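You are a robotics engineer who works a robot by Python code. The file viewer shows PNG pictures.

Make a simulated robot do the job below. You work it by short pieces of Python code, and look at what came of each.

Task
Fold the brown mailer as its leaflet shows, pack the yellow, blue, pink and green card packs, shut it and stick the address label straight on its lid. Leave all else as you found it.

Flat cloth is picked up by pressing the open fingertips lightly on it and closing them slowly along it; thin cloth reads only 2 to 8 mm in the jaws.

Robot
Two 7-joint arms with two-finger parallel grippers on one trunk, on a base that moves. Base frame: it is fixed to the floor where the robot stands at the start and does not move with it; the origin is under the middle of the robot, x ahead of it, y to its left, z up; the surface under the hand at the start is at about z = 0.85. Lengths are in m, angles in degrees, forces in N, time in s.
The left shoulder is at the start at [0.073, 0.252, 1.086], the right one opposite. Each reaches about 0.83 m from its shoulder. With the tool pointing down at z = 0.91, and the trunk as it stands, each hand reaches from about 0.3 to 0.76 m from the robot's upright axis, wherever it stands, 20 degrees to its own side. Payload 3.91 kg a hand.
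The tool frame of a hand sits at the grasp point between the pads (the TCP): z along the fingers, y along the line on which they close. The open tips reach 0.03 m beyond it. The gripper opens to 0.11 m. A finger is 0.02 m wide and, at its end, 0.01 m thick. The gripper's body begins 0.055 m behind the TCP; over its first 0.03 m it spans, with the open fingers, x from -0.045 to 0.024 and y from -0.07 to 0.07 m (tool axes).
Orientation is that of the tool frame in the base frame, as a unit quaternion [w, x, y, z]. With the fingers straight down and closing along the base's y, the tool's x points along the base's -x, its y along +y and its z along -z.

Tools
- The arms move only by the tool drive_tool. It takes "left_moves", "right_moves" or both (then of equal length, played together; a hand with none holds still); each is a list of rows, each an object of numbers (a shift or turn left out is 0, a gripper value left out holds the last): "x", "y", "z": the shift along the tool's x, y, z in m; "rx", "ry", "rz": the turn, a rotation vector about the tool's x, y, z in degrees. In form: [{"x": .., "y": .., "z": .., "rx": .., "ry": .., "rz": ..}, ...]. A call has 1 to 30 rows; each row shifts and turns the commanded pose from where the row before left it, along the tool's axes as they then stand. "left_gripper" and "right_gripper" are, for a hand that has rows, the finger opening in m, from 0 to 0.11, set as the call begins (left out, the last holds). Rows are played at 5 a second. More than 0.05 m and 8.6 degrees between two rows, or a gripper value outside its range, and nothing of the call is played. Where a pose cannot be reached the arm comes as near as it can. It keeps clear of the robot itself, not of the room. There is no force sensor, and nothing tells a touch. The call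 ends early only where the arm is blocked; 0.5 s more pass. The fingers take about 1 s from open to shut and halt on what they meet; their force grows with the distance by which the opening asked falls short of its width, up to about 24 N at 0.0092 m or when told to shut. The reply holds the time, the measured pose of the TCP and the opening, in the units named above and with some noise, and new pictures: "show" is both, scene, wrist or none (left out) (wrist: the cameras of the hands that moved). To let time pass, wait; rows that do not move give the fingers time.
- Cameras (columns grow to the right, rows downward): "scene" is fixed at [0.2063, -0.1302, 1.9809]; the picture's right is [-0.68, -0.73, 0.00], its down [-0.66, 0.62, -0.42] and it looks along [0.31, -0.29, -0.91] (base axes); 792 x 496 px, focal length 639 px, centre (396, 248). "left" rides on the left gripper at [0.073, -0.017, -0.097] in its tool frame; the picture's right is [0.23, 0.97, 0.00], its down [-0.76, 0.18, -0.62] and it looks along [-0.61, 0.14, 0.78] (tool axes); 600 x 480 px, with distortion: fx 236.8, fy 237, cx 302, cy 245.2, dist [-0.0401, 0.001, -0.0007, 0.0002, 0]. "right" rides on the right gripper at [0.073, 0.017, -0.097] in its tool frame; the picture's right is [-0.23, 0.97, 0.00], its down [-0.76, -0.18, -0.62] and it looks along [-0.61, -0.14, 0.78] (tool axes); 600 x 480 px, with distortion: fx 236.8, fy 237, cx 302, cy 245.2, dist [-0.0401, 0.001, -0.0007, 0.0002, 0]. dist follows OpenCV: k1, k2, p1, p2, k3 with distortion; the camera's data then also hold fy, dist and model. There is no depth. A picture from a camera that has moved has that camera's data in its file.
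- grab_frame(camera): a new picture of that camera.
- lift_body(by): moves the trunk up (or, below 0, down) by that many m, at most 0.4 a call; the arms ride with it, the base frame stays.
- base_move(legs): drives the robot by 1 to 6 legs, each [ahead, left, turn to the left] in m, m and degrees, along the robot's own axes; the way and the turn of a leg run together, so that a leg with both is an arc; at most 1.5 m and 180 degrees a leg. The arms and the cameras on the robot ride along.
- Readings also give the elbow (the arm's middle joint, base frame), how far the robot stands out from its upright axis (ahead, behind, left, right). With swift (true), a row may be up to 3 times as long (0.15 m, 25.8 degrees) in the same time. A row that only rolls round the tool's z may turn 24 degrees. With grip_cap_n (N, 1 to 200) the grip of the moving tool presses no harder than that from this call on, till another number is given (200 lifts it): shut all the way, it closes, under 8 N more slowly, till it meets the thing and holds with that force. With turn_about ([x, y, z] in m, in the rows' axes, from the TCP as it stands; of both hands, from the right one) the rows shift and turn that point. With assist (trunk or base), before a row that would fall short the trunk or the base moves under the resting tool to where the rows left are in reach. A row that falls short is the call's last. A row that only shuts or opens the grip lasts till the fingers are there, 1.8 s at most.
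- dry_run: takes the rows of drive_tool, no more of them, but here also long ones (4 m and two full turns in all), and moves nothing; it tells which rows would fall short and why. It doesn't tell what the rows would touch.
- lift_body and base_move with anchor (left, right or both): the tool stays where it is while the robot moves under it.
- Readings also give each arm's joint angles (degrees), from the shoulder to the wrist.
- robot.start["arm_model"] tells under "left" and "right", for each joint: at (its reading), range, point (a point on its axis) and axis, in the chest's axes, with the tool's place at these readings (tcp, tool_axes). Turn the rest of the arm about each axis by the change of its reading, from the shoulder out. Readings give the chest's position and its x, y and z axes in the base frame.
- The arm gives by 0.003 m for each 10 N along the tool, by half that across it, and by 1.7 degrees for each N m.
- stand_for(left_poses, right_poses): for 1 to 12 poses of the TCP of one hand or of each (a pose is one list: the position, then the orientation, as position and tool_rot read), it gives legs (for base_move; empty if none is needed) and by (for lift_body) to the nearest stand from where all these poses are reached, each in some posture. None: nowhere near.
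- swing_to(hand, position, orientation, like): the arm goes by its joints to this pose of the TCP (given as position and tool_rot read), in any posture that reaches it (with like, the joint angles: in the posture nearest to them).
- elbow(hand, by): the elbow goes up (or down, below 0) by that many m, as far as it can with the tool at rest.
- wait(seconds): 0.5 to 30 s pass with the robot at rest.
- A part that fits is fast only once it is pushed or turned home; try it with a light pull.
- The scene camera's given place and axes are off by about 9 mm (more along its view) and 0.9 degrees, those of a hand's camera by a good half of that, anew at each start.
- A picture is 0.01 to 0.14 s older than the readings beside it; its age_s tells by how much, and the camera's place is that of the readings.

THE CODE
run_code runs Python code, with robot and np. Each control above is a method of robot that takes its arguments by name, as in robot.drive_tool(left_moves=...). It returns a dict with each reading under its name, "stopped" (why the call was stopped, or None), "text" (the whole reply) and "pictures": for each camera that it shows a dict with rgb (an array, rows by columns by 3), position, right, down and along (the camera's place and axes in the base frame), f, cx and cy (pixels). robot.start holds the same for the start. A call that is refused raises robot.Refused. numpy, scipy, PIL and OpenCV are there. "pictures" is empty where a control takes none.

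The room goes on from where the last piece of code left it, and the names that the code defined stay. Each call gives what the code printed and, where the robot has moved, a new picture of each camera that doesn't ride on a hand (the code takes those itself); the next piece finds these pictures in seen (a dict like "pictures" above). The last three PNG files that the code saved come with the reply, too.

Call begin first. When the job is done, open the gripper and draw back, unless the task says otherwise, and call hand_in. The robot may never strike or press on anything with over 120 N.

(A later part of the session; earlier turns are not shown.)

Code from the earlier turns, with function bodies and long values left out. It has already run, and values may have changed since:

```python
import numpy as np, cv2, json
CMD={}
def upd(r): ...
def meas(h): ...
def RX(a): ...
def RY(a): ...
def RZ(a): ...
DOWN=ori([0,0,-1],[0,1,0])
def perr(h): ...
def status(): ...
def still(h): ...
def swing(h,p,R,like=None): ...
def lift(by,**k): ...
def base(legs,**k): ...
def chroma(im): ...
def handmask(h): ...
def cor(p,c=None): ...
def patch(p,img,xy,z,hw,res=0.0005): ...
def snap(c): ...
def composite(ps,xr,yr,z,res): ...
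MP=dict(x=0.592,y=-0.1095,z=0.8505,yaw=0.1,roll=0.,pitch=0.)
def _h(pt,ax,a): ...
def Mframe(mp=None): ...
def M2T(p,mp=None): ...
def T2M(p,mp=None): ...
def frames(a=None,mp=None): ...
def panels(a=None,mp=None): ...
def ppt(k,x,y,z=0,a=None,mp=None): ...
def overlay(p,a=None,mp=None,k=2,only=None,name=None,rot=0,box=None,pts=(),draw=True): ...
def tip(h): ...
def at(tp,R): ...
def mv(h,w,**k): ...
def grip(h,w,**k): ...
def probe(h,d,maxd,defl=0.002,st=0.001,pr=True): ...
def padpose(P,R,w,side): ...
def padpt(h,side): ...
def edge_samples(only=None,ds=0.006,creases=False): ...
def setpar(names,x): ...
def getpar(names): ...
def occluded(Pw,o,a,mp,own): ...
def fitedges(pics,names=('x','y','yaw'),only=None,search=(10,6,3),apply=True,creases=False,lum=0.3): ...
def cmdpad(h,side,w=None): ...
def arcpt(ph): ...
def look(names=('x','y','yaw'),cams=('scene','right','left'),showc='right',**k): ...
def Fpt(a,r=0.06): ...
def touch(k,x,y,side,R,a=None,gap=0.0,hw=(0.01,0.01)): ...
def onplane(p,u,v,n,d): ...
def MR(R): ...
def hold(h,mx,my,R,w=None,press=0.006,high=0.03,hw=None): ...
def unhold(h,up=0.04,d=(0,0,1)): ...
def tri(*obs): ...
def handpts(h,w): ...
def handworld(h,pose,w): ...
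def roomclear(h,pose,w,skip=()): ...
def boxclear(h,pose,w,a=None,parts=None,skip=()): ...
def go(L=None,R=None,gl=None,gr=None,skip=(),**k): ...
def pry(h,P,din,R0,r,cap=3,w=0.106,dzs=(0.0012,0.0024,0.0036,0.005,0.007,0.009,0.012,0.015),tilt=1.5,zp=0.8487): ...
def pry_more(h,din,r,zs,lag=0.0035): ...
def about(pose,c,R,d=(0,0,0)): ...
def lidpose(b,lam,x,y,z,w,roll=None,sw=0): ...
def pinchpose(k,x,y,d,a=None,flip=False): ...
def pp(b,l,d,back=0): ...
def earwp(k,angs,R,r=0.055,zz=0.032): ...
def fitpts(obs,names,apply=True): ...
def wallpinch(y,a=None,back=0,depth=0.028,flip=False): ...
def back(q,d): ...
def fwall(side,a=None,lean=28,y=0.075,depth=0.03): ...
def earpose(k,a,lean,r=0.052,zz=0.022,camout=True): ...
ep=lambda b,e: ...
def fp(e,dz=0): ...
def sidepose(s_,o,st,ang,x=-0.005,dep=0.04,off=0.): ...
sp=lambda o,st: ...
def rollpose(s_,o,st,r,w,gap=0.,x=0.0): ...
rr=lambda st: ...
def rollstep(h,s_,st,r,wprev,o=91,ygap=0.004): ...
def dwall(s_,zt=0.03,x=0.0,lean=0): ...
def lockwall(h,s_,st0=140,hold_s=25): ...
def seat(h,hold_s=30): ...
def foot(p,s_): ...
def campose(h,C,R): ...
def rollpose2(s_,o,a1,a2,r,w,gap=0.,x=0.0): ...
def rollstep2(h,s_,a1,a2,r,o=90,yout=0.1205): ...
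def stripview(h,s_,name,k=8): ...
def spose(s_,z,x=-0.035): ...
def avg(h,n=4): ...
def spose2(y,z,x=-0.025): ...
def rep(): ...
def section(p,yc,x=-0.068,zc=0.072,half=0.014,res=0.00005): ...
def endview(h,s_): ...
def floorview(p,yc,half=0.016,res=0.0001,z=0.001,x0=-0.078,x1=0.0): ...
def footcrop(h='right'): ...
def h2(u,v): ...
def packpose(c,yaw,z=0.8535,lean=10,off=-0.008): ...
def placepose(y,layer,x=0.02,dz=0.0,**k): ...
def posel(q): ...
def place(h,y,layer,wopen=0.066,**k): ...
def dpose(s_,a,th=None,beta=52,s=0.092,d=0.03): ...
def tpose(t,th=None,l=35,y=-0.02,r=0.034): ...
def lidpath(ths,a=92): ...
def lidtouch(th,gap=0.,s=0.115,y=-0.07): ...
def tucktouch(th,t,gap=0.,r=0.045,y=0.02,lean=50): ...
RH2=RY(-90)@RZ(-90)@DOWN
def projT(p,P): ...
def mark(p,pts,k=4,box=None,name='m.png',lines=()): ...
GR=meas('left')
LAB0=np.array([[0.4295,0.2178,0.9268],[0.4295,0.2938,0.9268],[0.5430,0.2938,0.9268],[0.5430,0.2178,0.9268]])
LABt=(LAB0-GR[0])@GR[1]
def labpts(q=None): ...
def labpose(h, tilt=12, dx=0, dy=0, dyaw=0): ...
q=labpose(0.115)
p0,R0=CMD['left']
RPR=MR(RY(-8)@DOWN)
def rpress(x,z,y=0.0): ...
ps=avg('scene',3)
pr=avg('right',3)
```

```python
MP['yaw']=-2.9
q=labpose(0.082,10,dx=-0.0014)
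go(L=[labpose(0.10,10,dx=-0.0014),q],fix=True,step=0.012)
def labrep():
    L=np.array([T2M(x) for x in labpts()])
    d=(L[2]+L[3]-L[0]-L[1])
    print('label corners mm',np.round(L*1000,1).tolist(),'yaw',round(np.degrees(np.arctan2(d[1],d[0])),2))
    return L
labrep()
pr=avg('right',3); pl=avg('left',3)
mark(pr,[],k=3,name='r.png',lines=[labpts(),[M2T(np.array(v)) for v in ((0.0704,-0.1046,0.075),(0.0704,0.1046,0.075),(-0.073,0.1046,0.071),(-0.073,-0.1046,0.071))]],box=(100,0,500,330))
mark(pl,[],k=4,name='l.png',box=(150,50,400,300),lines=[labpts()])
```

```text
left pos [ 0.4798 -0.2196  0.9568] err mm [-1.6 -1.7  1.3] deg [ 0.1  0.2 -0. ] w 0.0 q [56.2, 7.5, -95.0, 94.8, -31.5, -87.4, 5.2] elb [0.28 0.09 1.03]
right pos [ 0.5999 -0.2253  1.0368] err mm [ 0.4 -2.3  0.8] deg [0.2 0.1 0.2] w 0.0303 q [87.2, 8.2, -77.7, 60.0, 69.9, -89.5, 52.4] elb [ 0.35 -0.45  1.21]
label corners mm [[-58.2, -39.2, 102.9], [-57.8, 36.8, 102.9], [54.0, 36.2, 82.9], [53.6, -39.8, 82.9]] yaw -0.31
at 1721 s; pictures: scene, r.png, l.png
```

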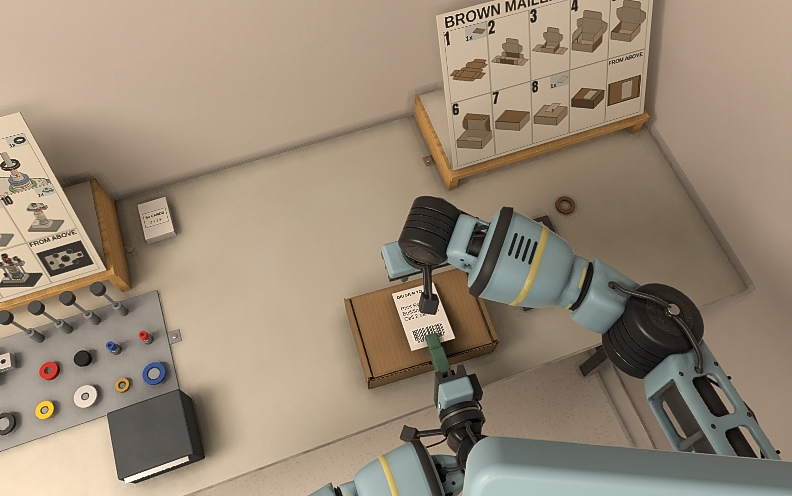

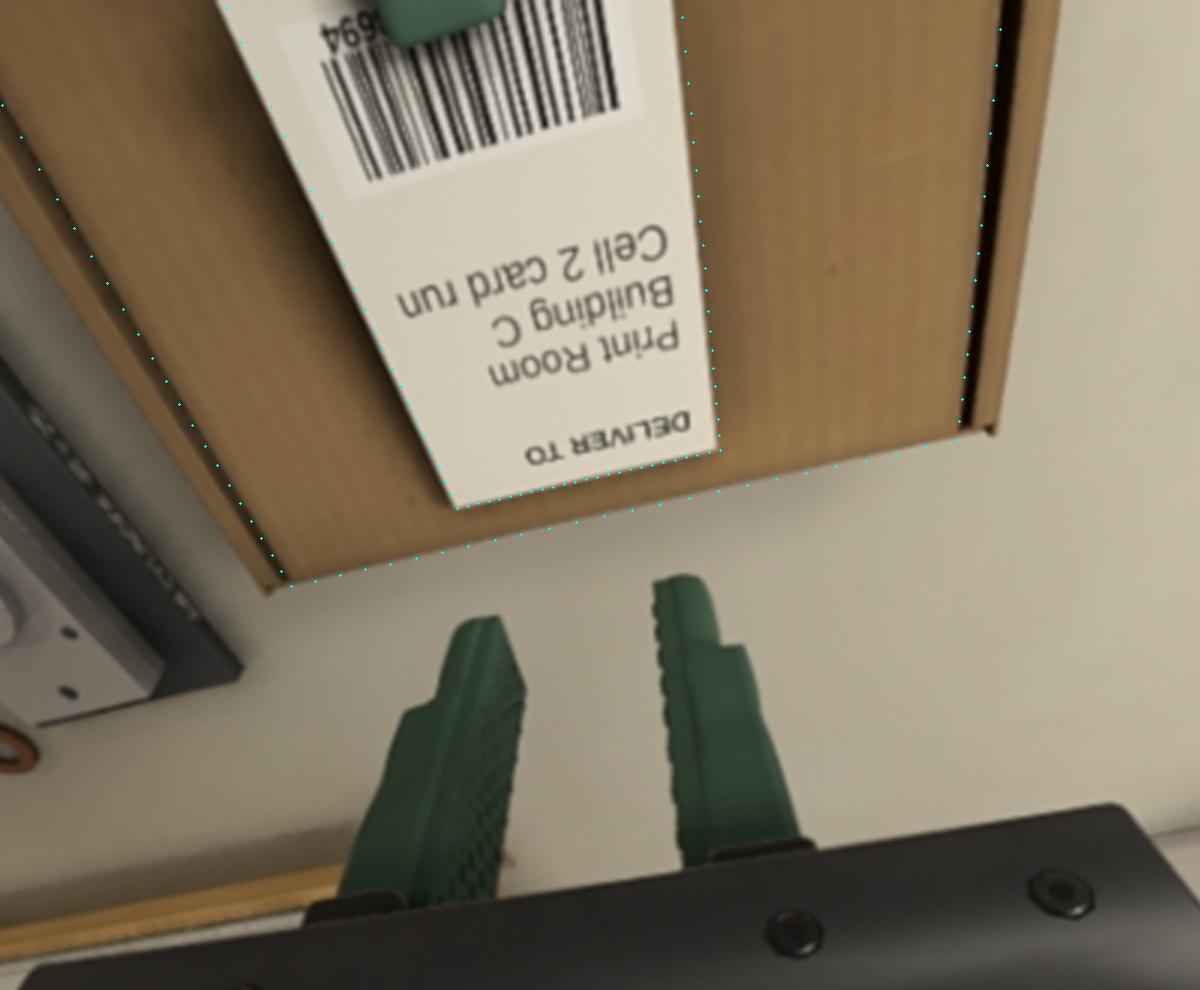

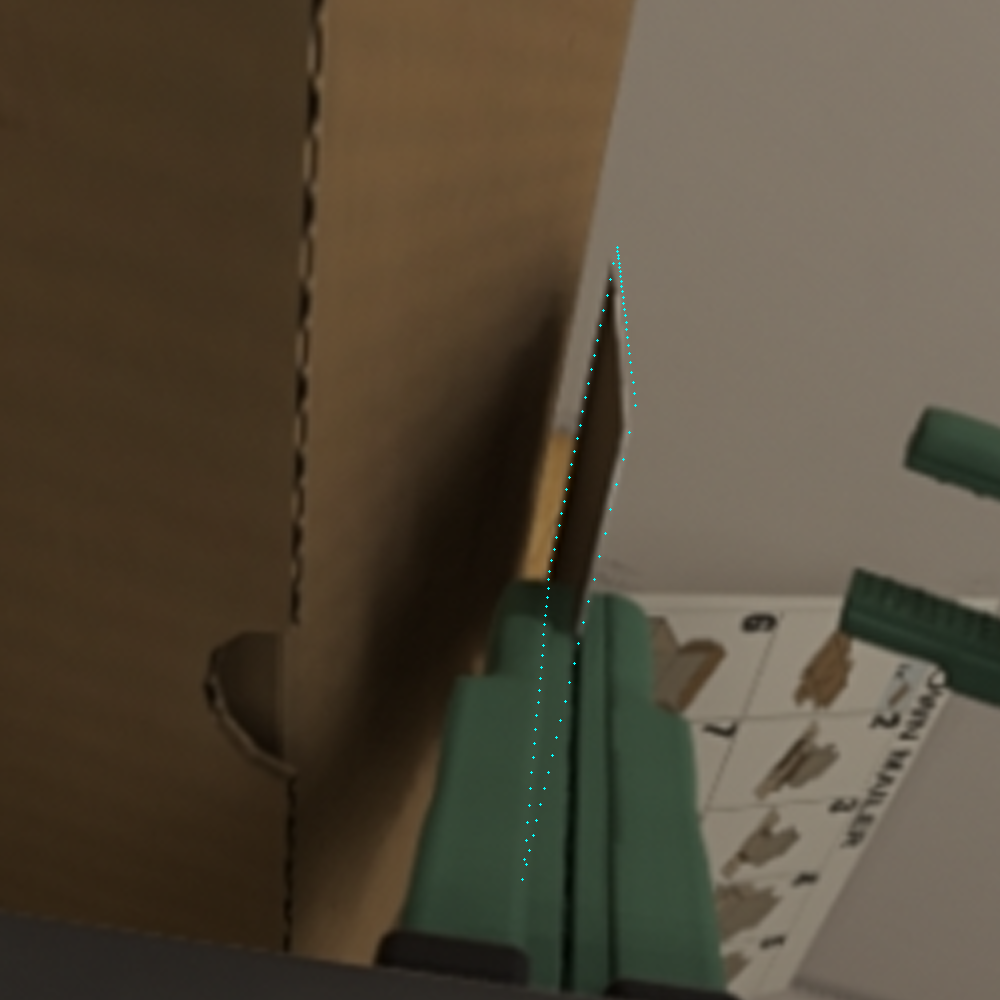

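```python
LABt[:,0]-=0.0015
q=labpose(0.0775,10,dx=-0.0005,dy=0.0015,dyaw=0.3)
go(L=q,fix=True,step=0.004)
labrep()
pr=avg('right',3); pl=avg('left',3)
LIDO=[M2T(np.array(v)) for v in ((0.0704,-0.1046,0.075),(0.0704,0.1046,0.075),(-0.073,0.1046,0.071),(-0.073,-0.1046,0.071))]
mark(pr,[],k=3,name='r.png',lines=[labpts(),LIDO],box=(100,0,500,330))
mark(pl,[],k=4,name='l.png',box=(150,50,400,300),lines=[labpts()])
```

```text
left pos [ 0.483  -0.2161  0.9527] err mm [ 0.6 -0.5  1.7] deg [-0.1  0.2 -0.1] w 0.0 q [56.5, 7.9, -95.8, 94.2, -31.1, -87.0, 6.4] elb [0.28 0.09 1.04]
right pos [ 0.5999 -0.2253  1.0367] err mm [ 0.4 -2.3  0.7] deg [0.2 0.1 0.2] w 0.0303 q [87.0, 8.1, -77.7, 59.8, 69.9, -89.4, 52.3] elb [ 0.36 -0.44  1.21]
label corners mm [[-55.1, -37.0, 98.9], [-54.9, 39.0, 98.7], [56.8, 38.7, 78.7], [56.7, -37.3, 78.9]] yaw -0.14
at 1722 s; pictures: scene, r.png, l.png
```

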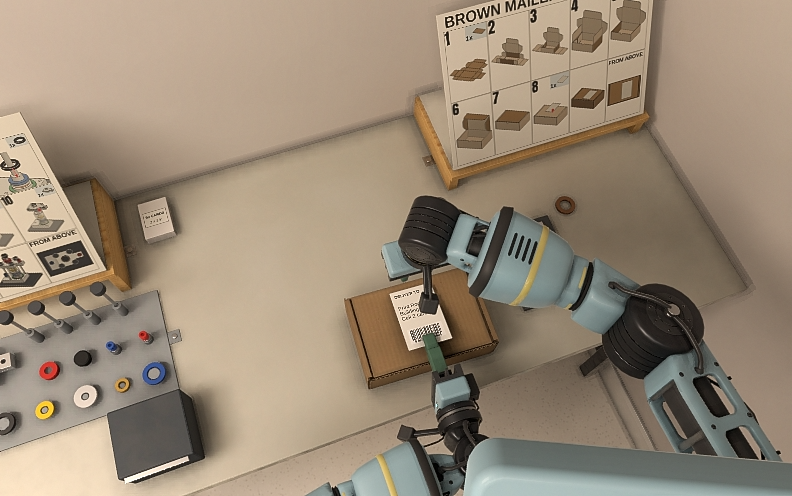

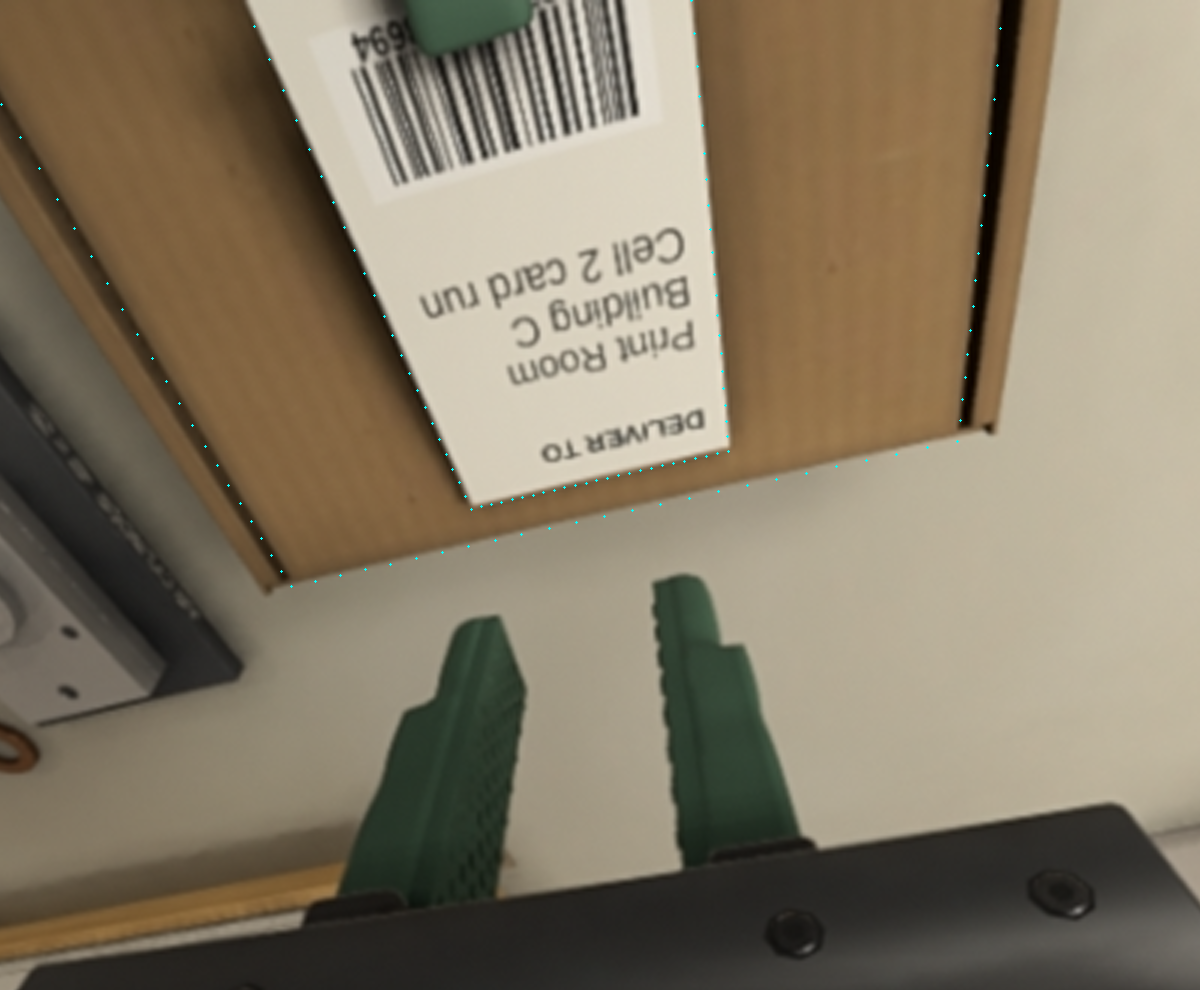

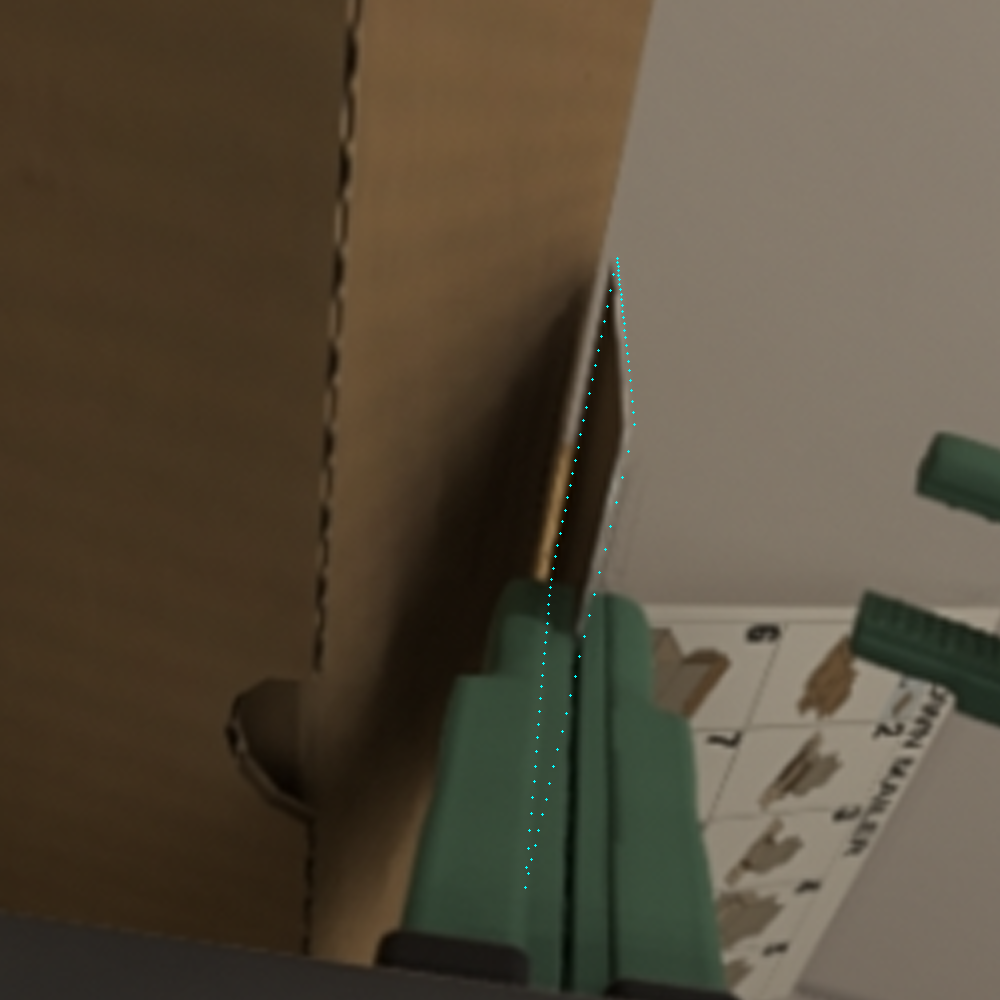

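```python
q=labpose(0.0738,10,dx=-0.0016,dy=0.0008,dyaw=0.35)
go(L=q,step=0.003)
labrep()
pr=avg('right',3); pl=avg('left',3)
mark(pr,[],k=3,name='r.png',lines=[labpts(),LIDO],box=(100,0,500,330))
mark(pl,[],k=4,name='l.png',box=(150,50,400,300),lines=[labpts()])
```

```text
left pos [ 0.4816 -0.2174  0.9493] err mm [ 0.3 -1.   2. ] deg [ 0.   0.1 -0.3] w 0.0 q [56.2, 7.7, -96.0, 93.6, -31.6, -86.8, 6.7] elb [0.28 0.09 1.04]
right pos [ 0.5998 -0.2252  1.0368] err mm [ 0.2 -2.3  0.8] deg [0.2 0.1 0.2] w 0.0303 q [87.0, 8.1, -77.7, 59.8, 69.9, -89.4, 52.3] elb [ 0.36 -0.44  1.21]
label corners mm [[-56.5, -38.4, 95.5], [-56.1, 37.6, 95.4], [55.6, 37.1, 75.5], [55.3, -38.9, 75.6]] yaw -0.27
at 1723 s; pictures: scene, r.png, l.png
```

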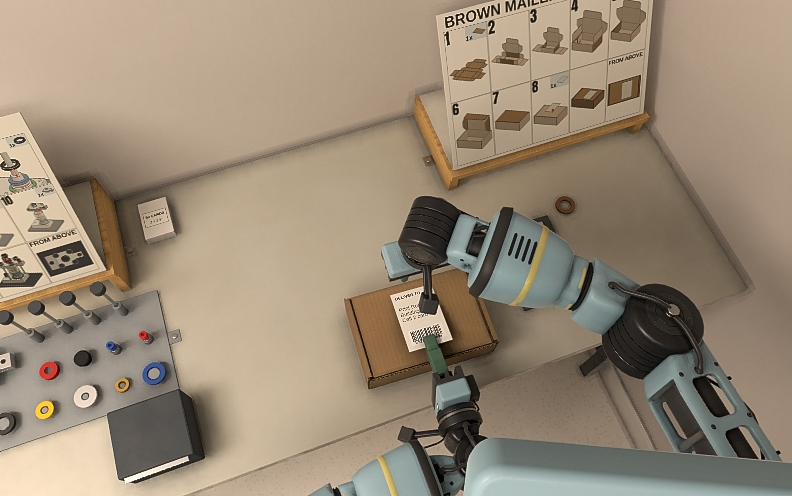

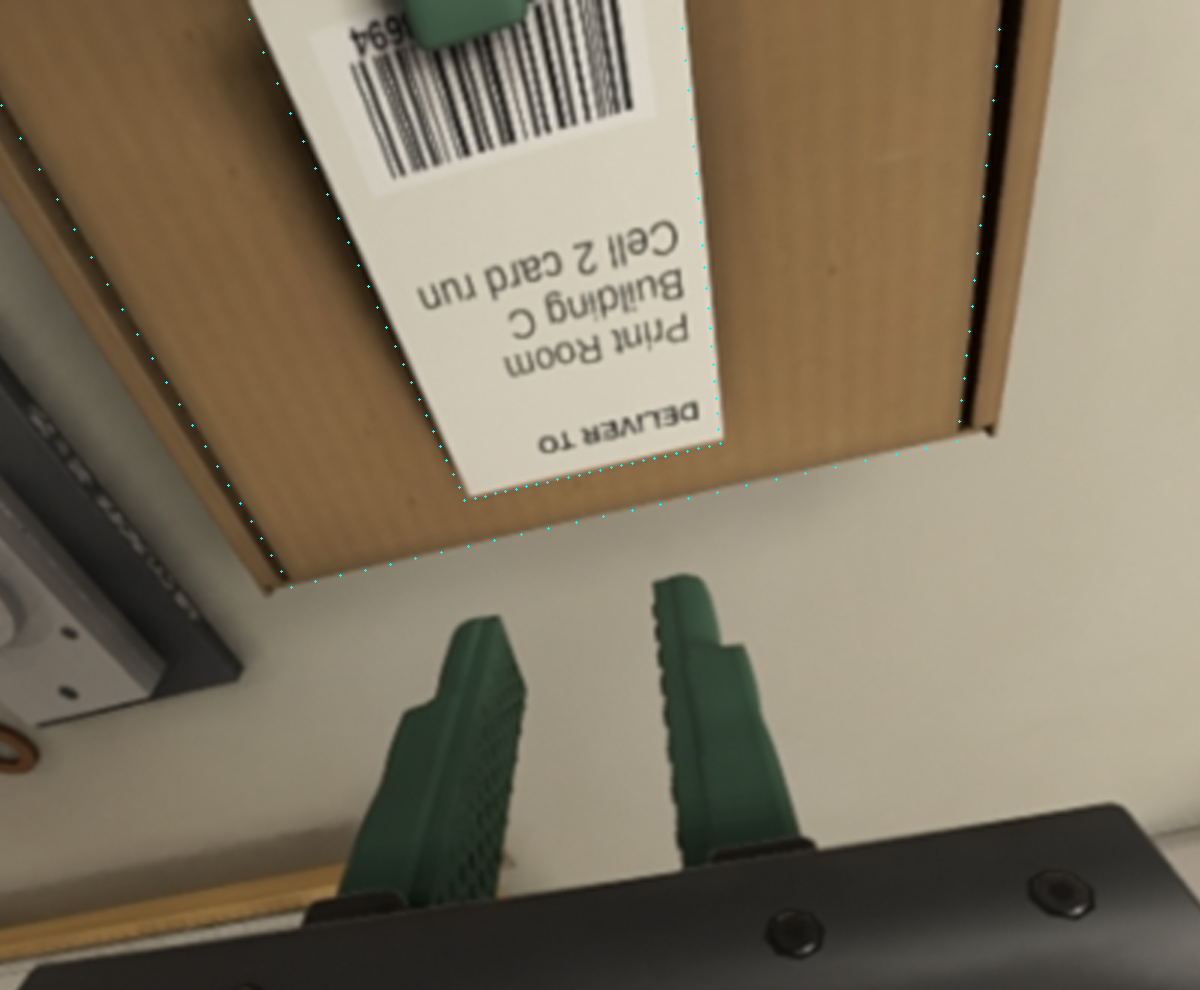

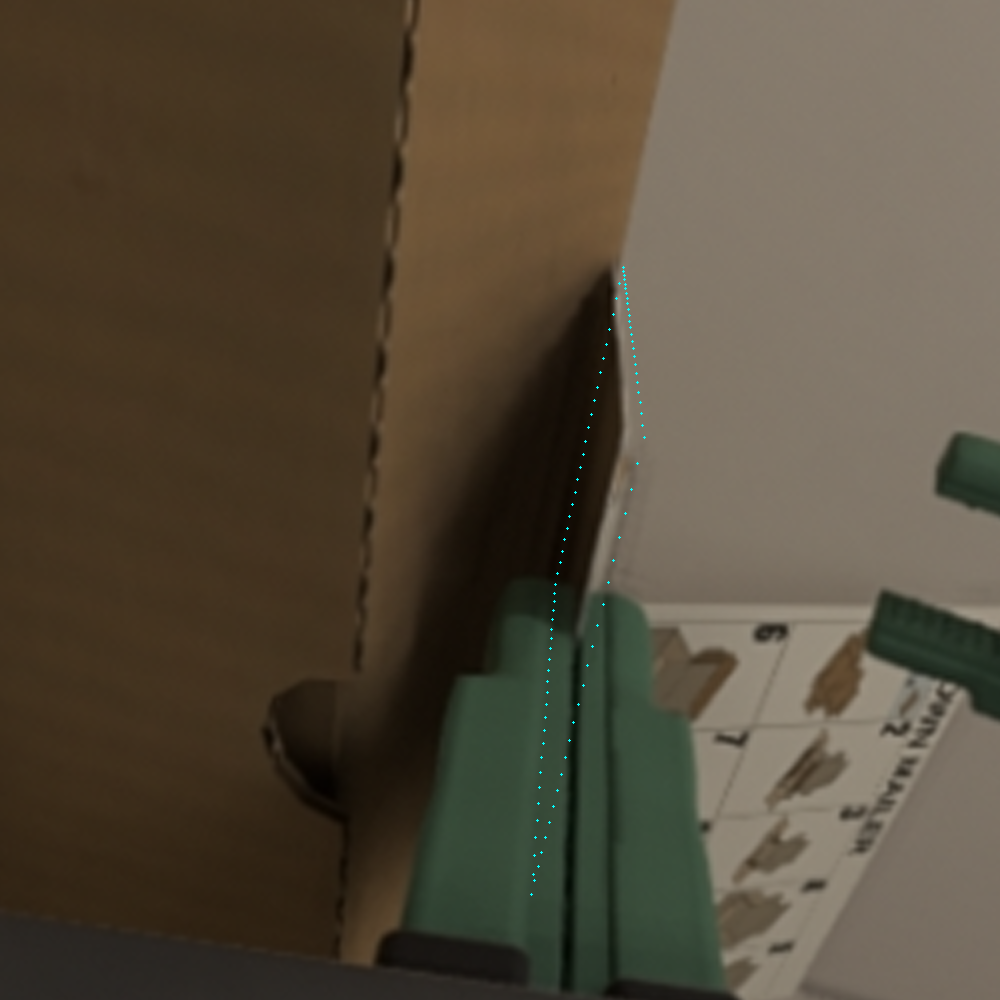

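```python
RPR=MR(RY(-8)@DOWN)
go(R=[rpress(0.050,0.11),rpress(0.050,0.084)],fix=True,step=0.015)
labrep(); print(T2M(tip('right')))
pr=avg('right',3); pl=avg('left',3)
mark(pr,[],k=3,name='r.png',lines=[labpts(),LIDO],box=(100,0,500,330))
mark(pl,[],k=4,name='l.png',box=(150,50,400,300),lines=[labpts()])
```

```text
left pos [ 0.4818 -0.2171  0.9492] err mm [ 0.5 -0.7  1.9] deg [ 0.   0.1 -0.3] w 0.0 q [56.2, 7.7, -96.0, 93.6, -31.6, -86.8, 6.8] elb [0.28 0.09 1.04]
right pos [ 0.5961 -0.225   0.963 ] err mm [-1.9 -1.8 -2. ] deg [ 0.1  0.2 -0.1] w 0.0303 q [81.3, 7.3, -80.9, 57.4, 67.0, -82.5, 52.7] elb [ 0.35 -0.44  1.17]
label corners mm [[-56.3, -38.1, 95.4], [-56.0, 37.9, 95.3], [55.8, 37.4, 75.4], [55.4, -38.6, 75.5]] yaw -0.27
[ 0.04811085 -0.00181487  0.08197492]
at 1725 s; pictures: scene, r.png, l.png
```

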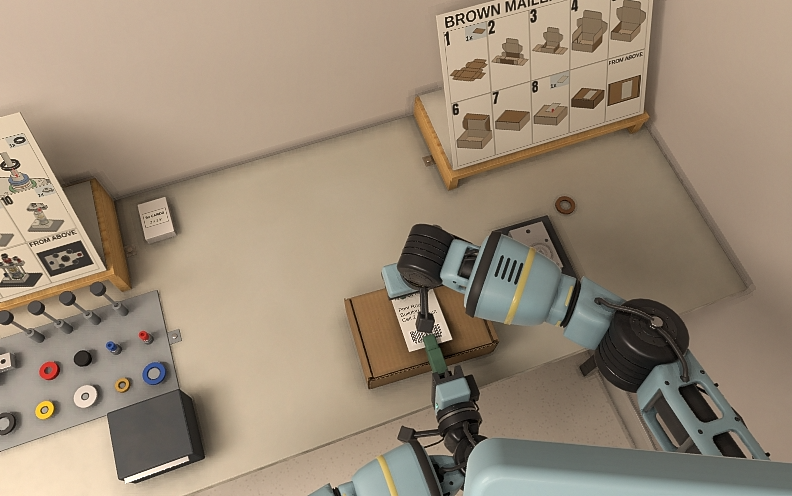

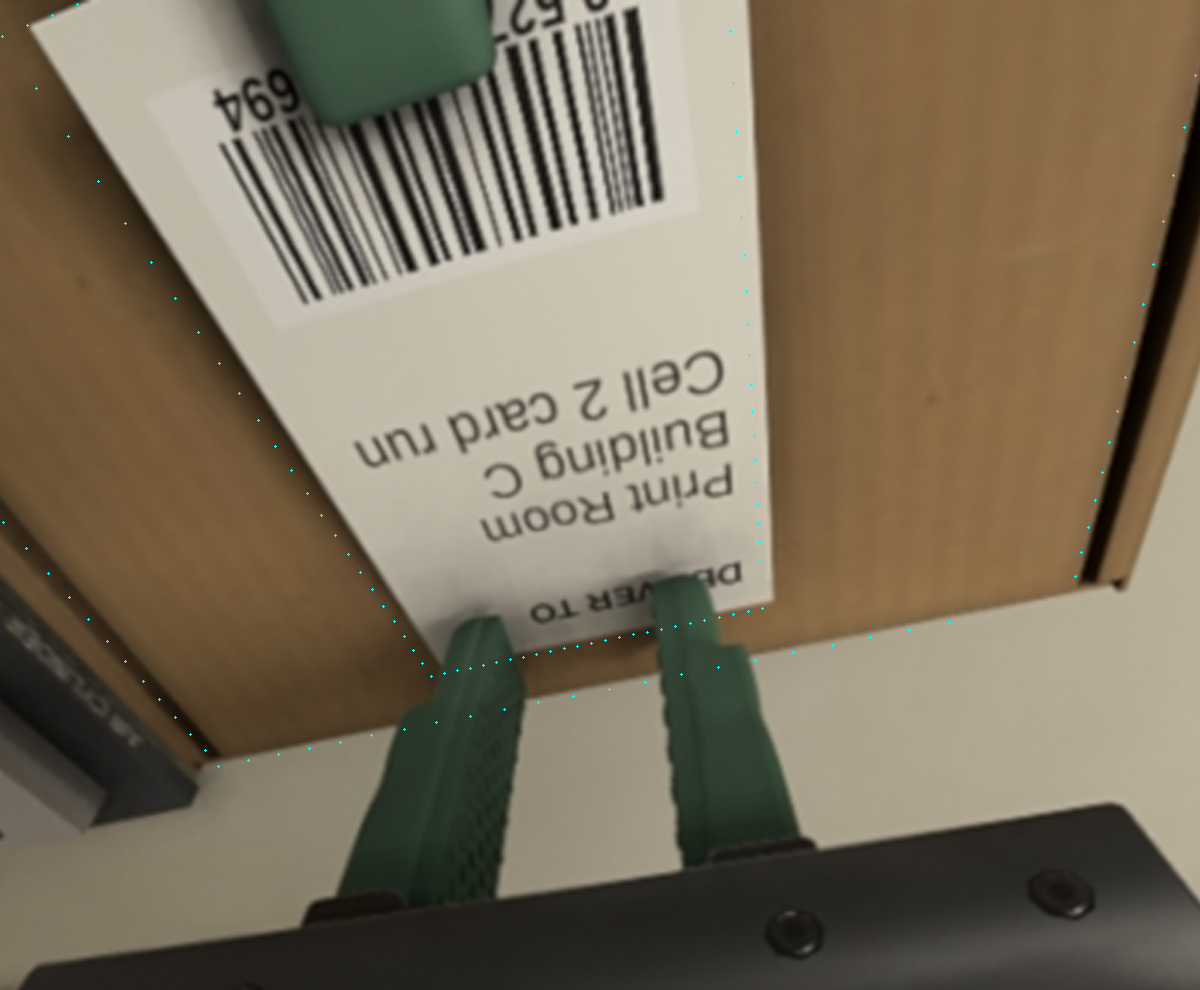

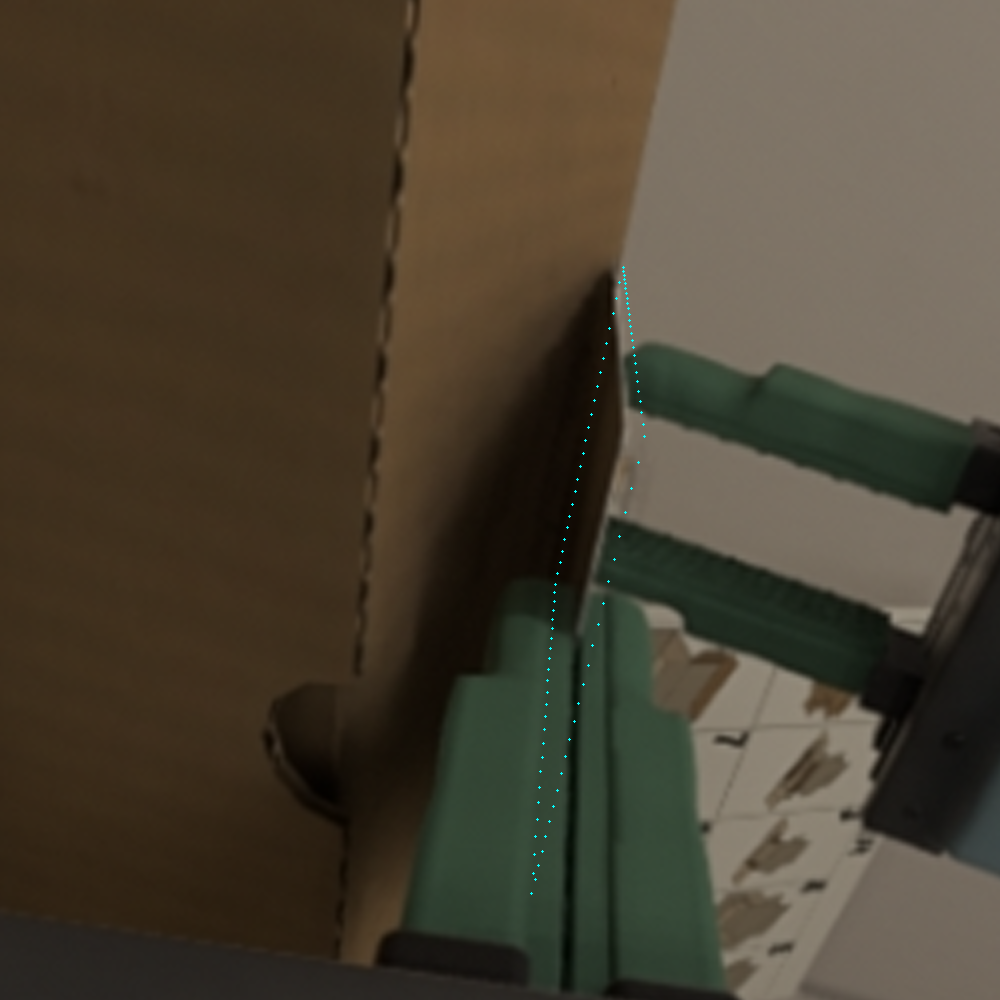

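```python
go(R=rpress(0.052,0.0795),step=0.003,quiet=True)
print(T2M(tip('right')),perr('right'))
upd(robot.wait(seconds=0.5)); print(T2M(tip('right')),perr('right')); labrep()
pr=avg('right',3); pl=avg('left',3)
mark(pr,[],k=3,name='r.png',lines=[LIDO],box=(100,0,500,330))
mark(pl,[],k=6,name='l.png',box=(230,90,400,240))
```

```text
[ 0.05177767 -0.00174871  0.07897492] (array([-0.00018951, -0.00178305, -0.00050804]), array([ 0.10703298,  0.23263211, -0.10717028]))
[ 0.05164325 -0.00170477  0.07907492] (array([-0.00032154, -0.00173237, -0.00040804]), array([ 0.10703298,  0.23263211, -0.10717028]))
label corners mm [[-56.4, -38.2, 95.4], [-56.0, 37.8, 95.3], [55.7, 37.2, 75.4], [55.4, -38.8, 75.5]] yaw -0.27
at 1726 s; pictures: scene, r.png, l.png
```

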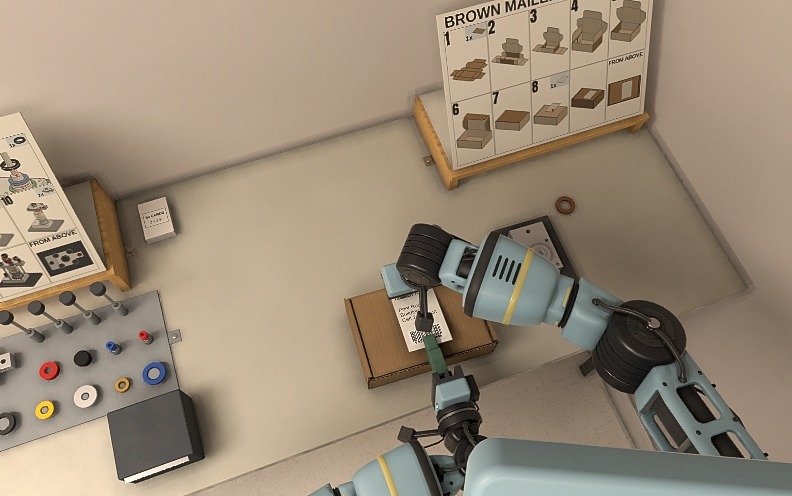

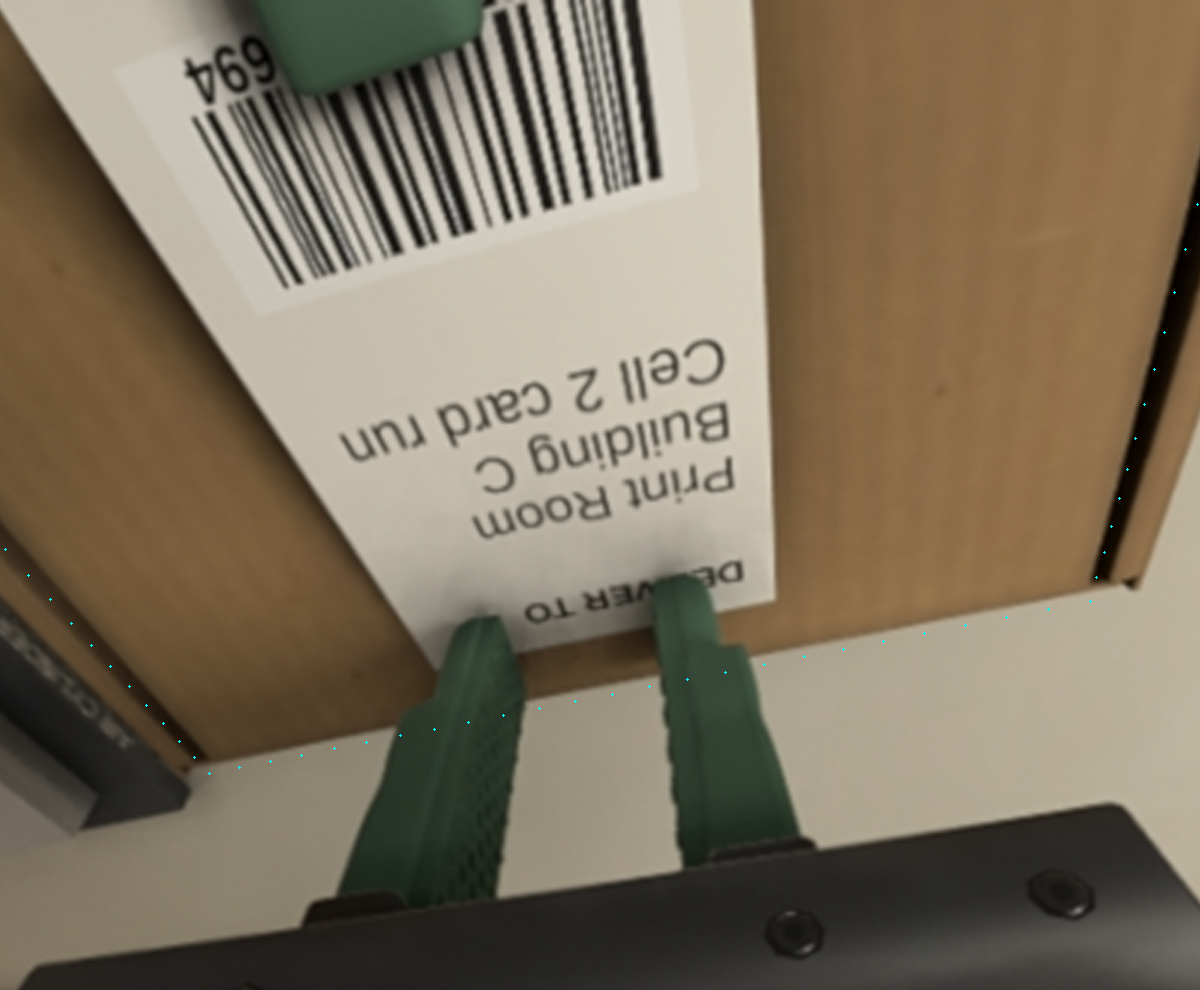

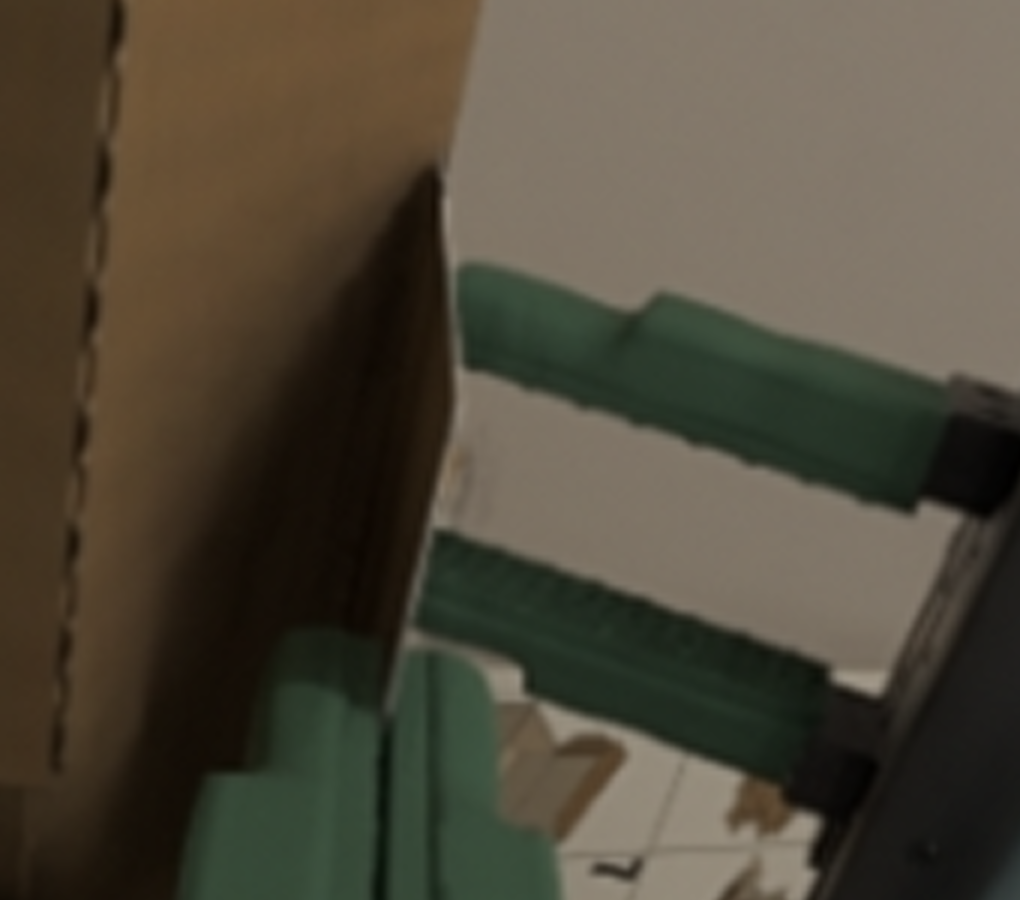

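```python
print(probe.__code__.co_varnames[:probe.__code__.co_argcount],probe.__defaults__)
for z in (0.078,0.0767):
    go(R=rpress(0.052,z),step=0.003,quiet=True)
    upd(robot.wait(seconds=0.5)); print(z,np.round(T2M(tip('right'))*1000,1),np.round(perr('right')[0]*1000,1),np.round(perr('right')[1],2)); labrep()
pr=avg('right',3); pl=avg('left',3)
mark(pr,[],k=3,name='r.png',lines=[LIDO],box=(100,0,500,330))
mark(pl,[],k=6,name='l.png',box=(230,90,400,240))
```

```text
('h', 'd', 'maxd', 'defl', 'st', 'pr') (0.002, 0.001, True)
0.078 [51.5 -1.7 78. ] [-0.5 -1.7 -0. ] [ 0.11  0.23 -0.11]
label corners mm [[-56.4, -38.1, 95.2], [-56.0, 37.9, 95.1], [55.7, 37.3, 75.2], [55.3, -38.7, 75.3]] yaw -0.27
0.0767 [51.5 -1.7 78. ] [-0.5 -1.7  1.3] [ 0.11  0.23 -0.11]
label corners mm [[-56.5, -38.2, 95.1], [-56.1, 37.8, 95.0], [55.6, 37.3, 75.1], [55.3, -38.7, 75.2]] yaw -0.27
at 1728 s; pictures: scene, r.png, l.png
```

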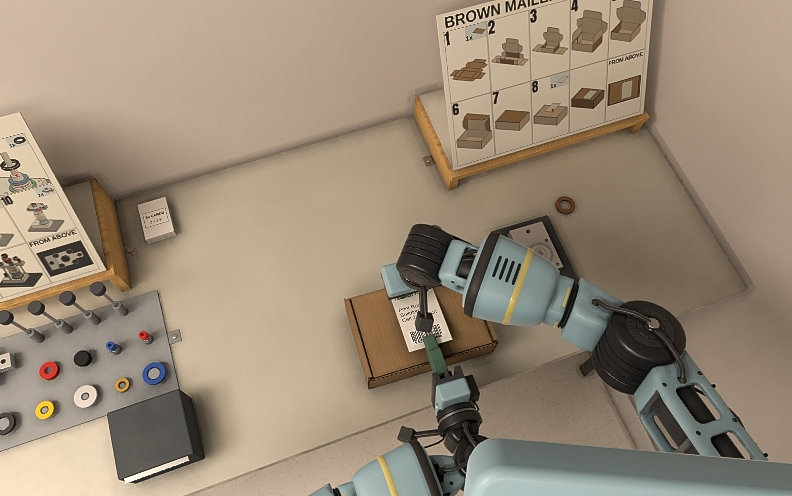

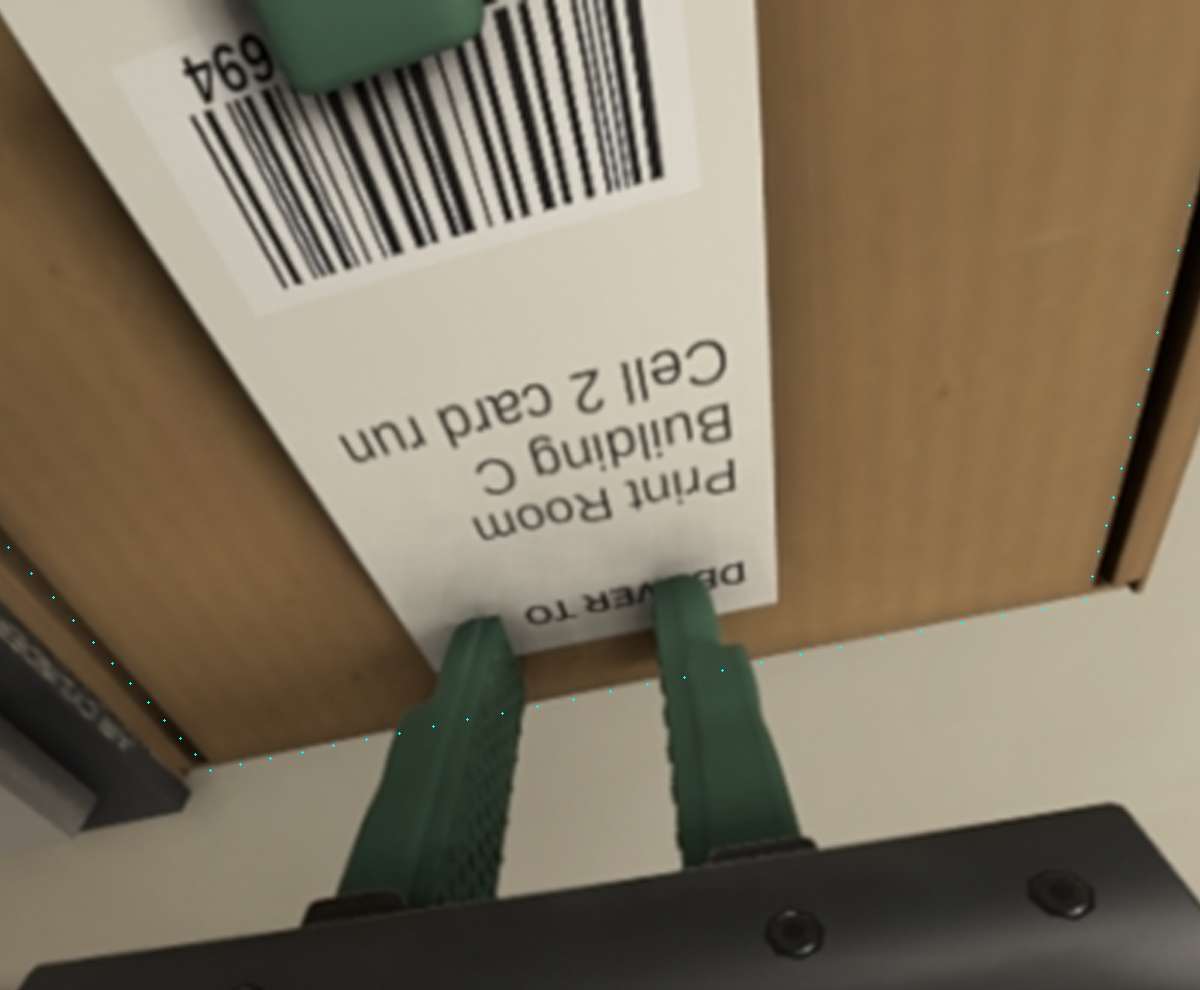

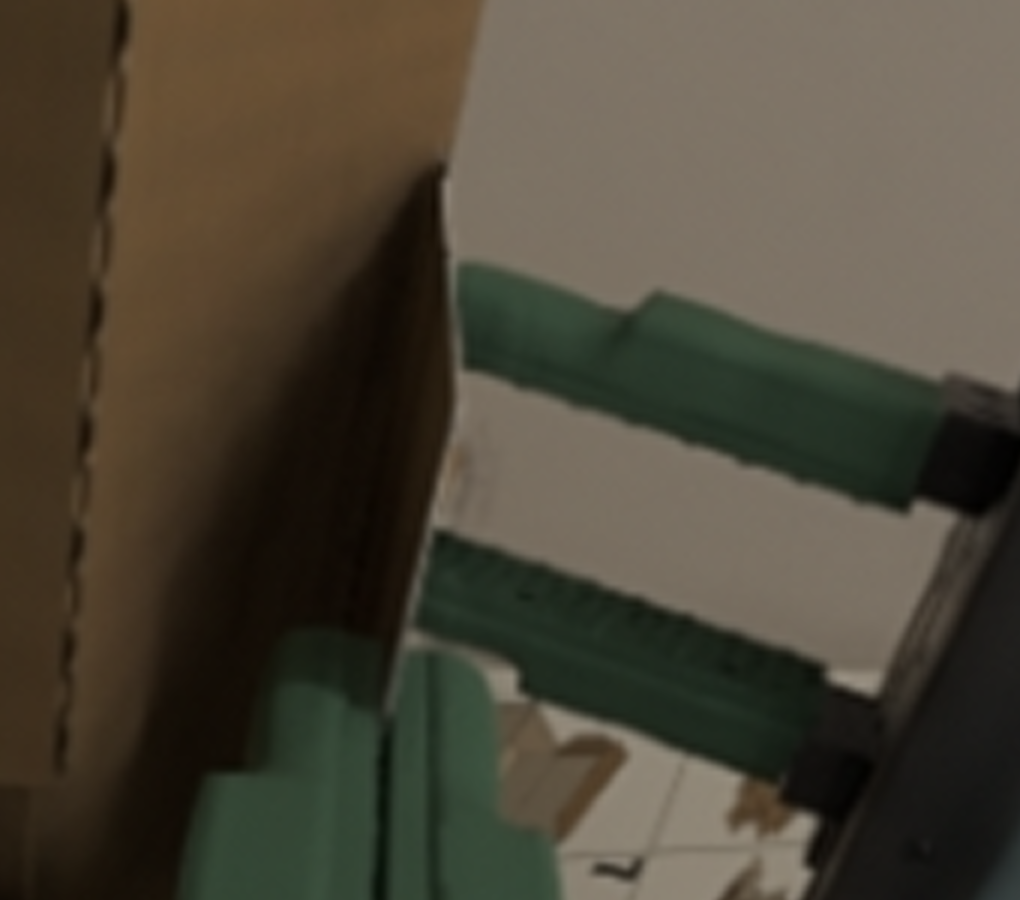

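```python
go(R=rpress(0.052,0.0758),step=0.003,quiet=True)
grip('left',0.005); upd(robot.wait(seconds=0.5)); status()
print(np.round(T2M(tip('right'))*1000,1))
pr=avg('right',3); pl=avg('left',3)
mark(pr,[],k=3,name='r.png',lines=[LIDO],box=(100,0,500,330))
mark(pl,[],k=5,name='l.png',box=(200,90,400,280))
```

```text
left pos [ 0.4824 -0.2179  0.9481] err mm [ 1.2 -1.5  0.8] deg [0.  0.1 0. ] w 0.0039 q [56.0, 7.5, -95.9, 93.4, -31.6, -87.0, 6.8] elb [0.28 0.09 1.04]
right pos [ 0.6006 -0.2239  0.9583] err mm [ 0.7 -0.5  1.5] deg [ 0.1  0.1 -0.1] w 0.0301 q [80.9, 6.3, -80.9, 55.1, 66.7, -81.7, 51.5] elb [ 0.35 -0.43  1.17]
[52.6 -0.4 77.3]
at 1730 s; pictures: scene, r.png, l.png
```

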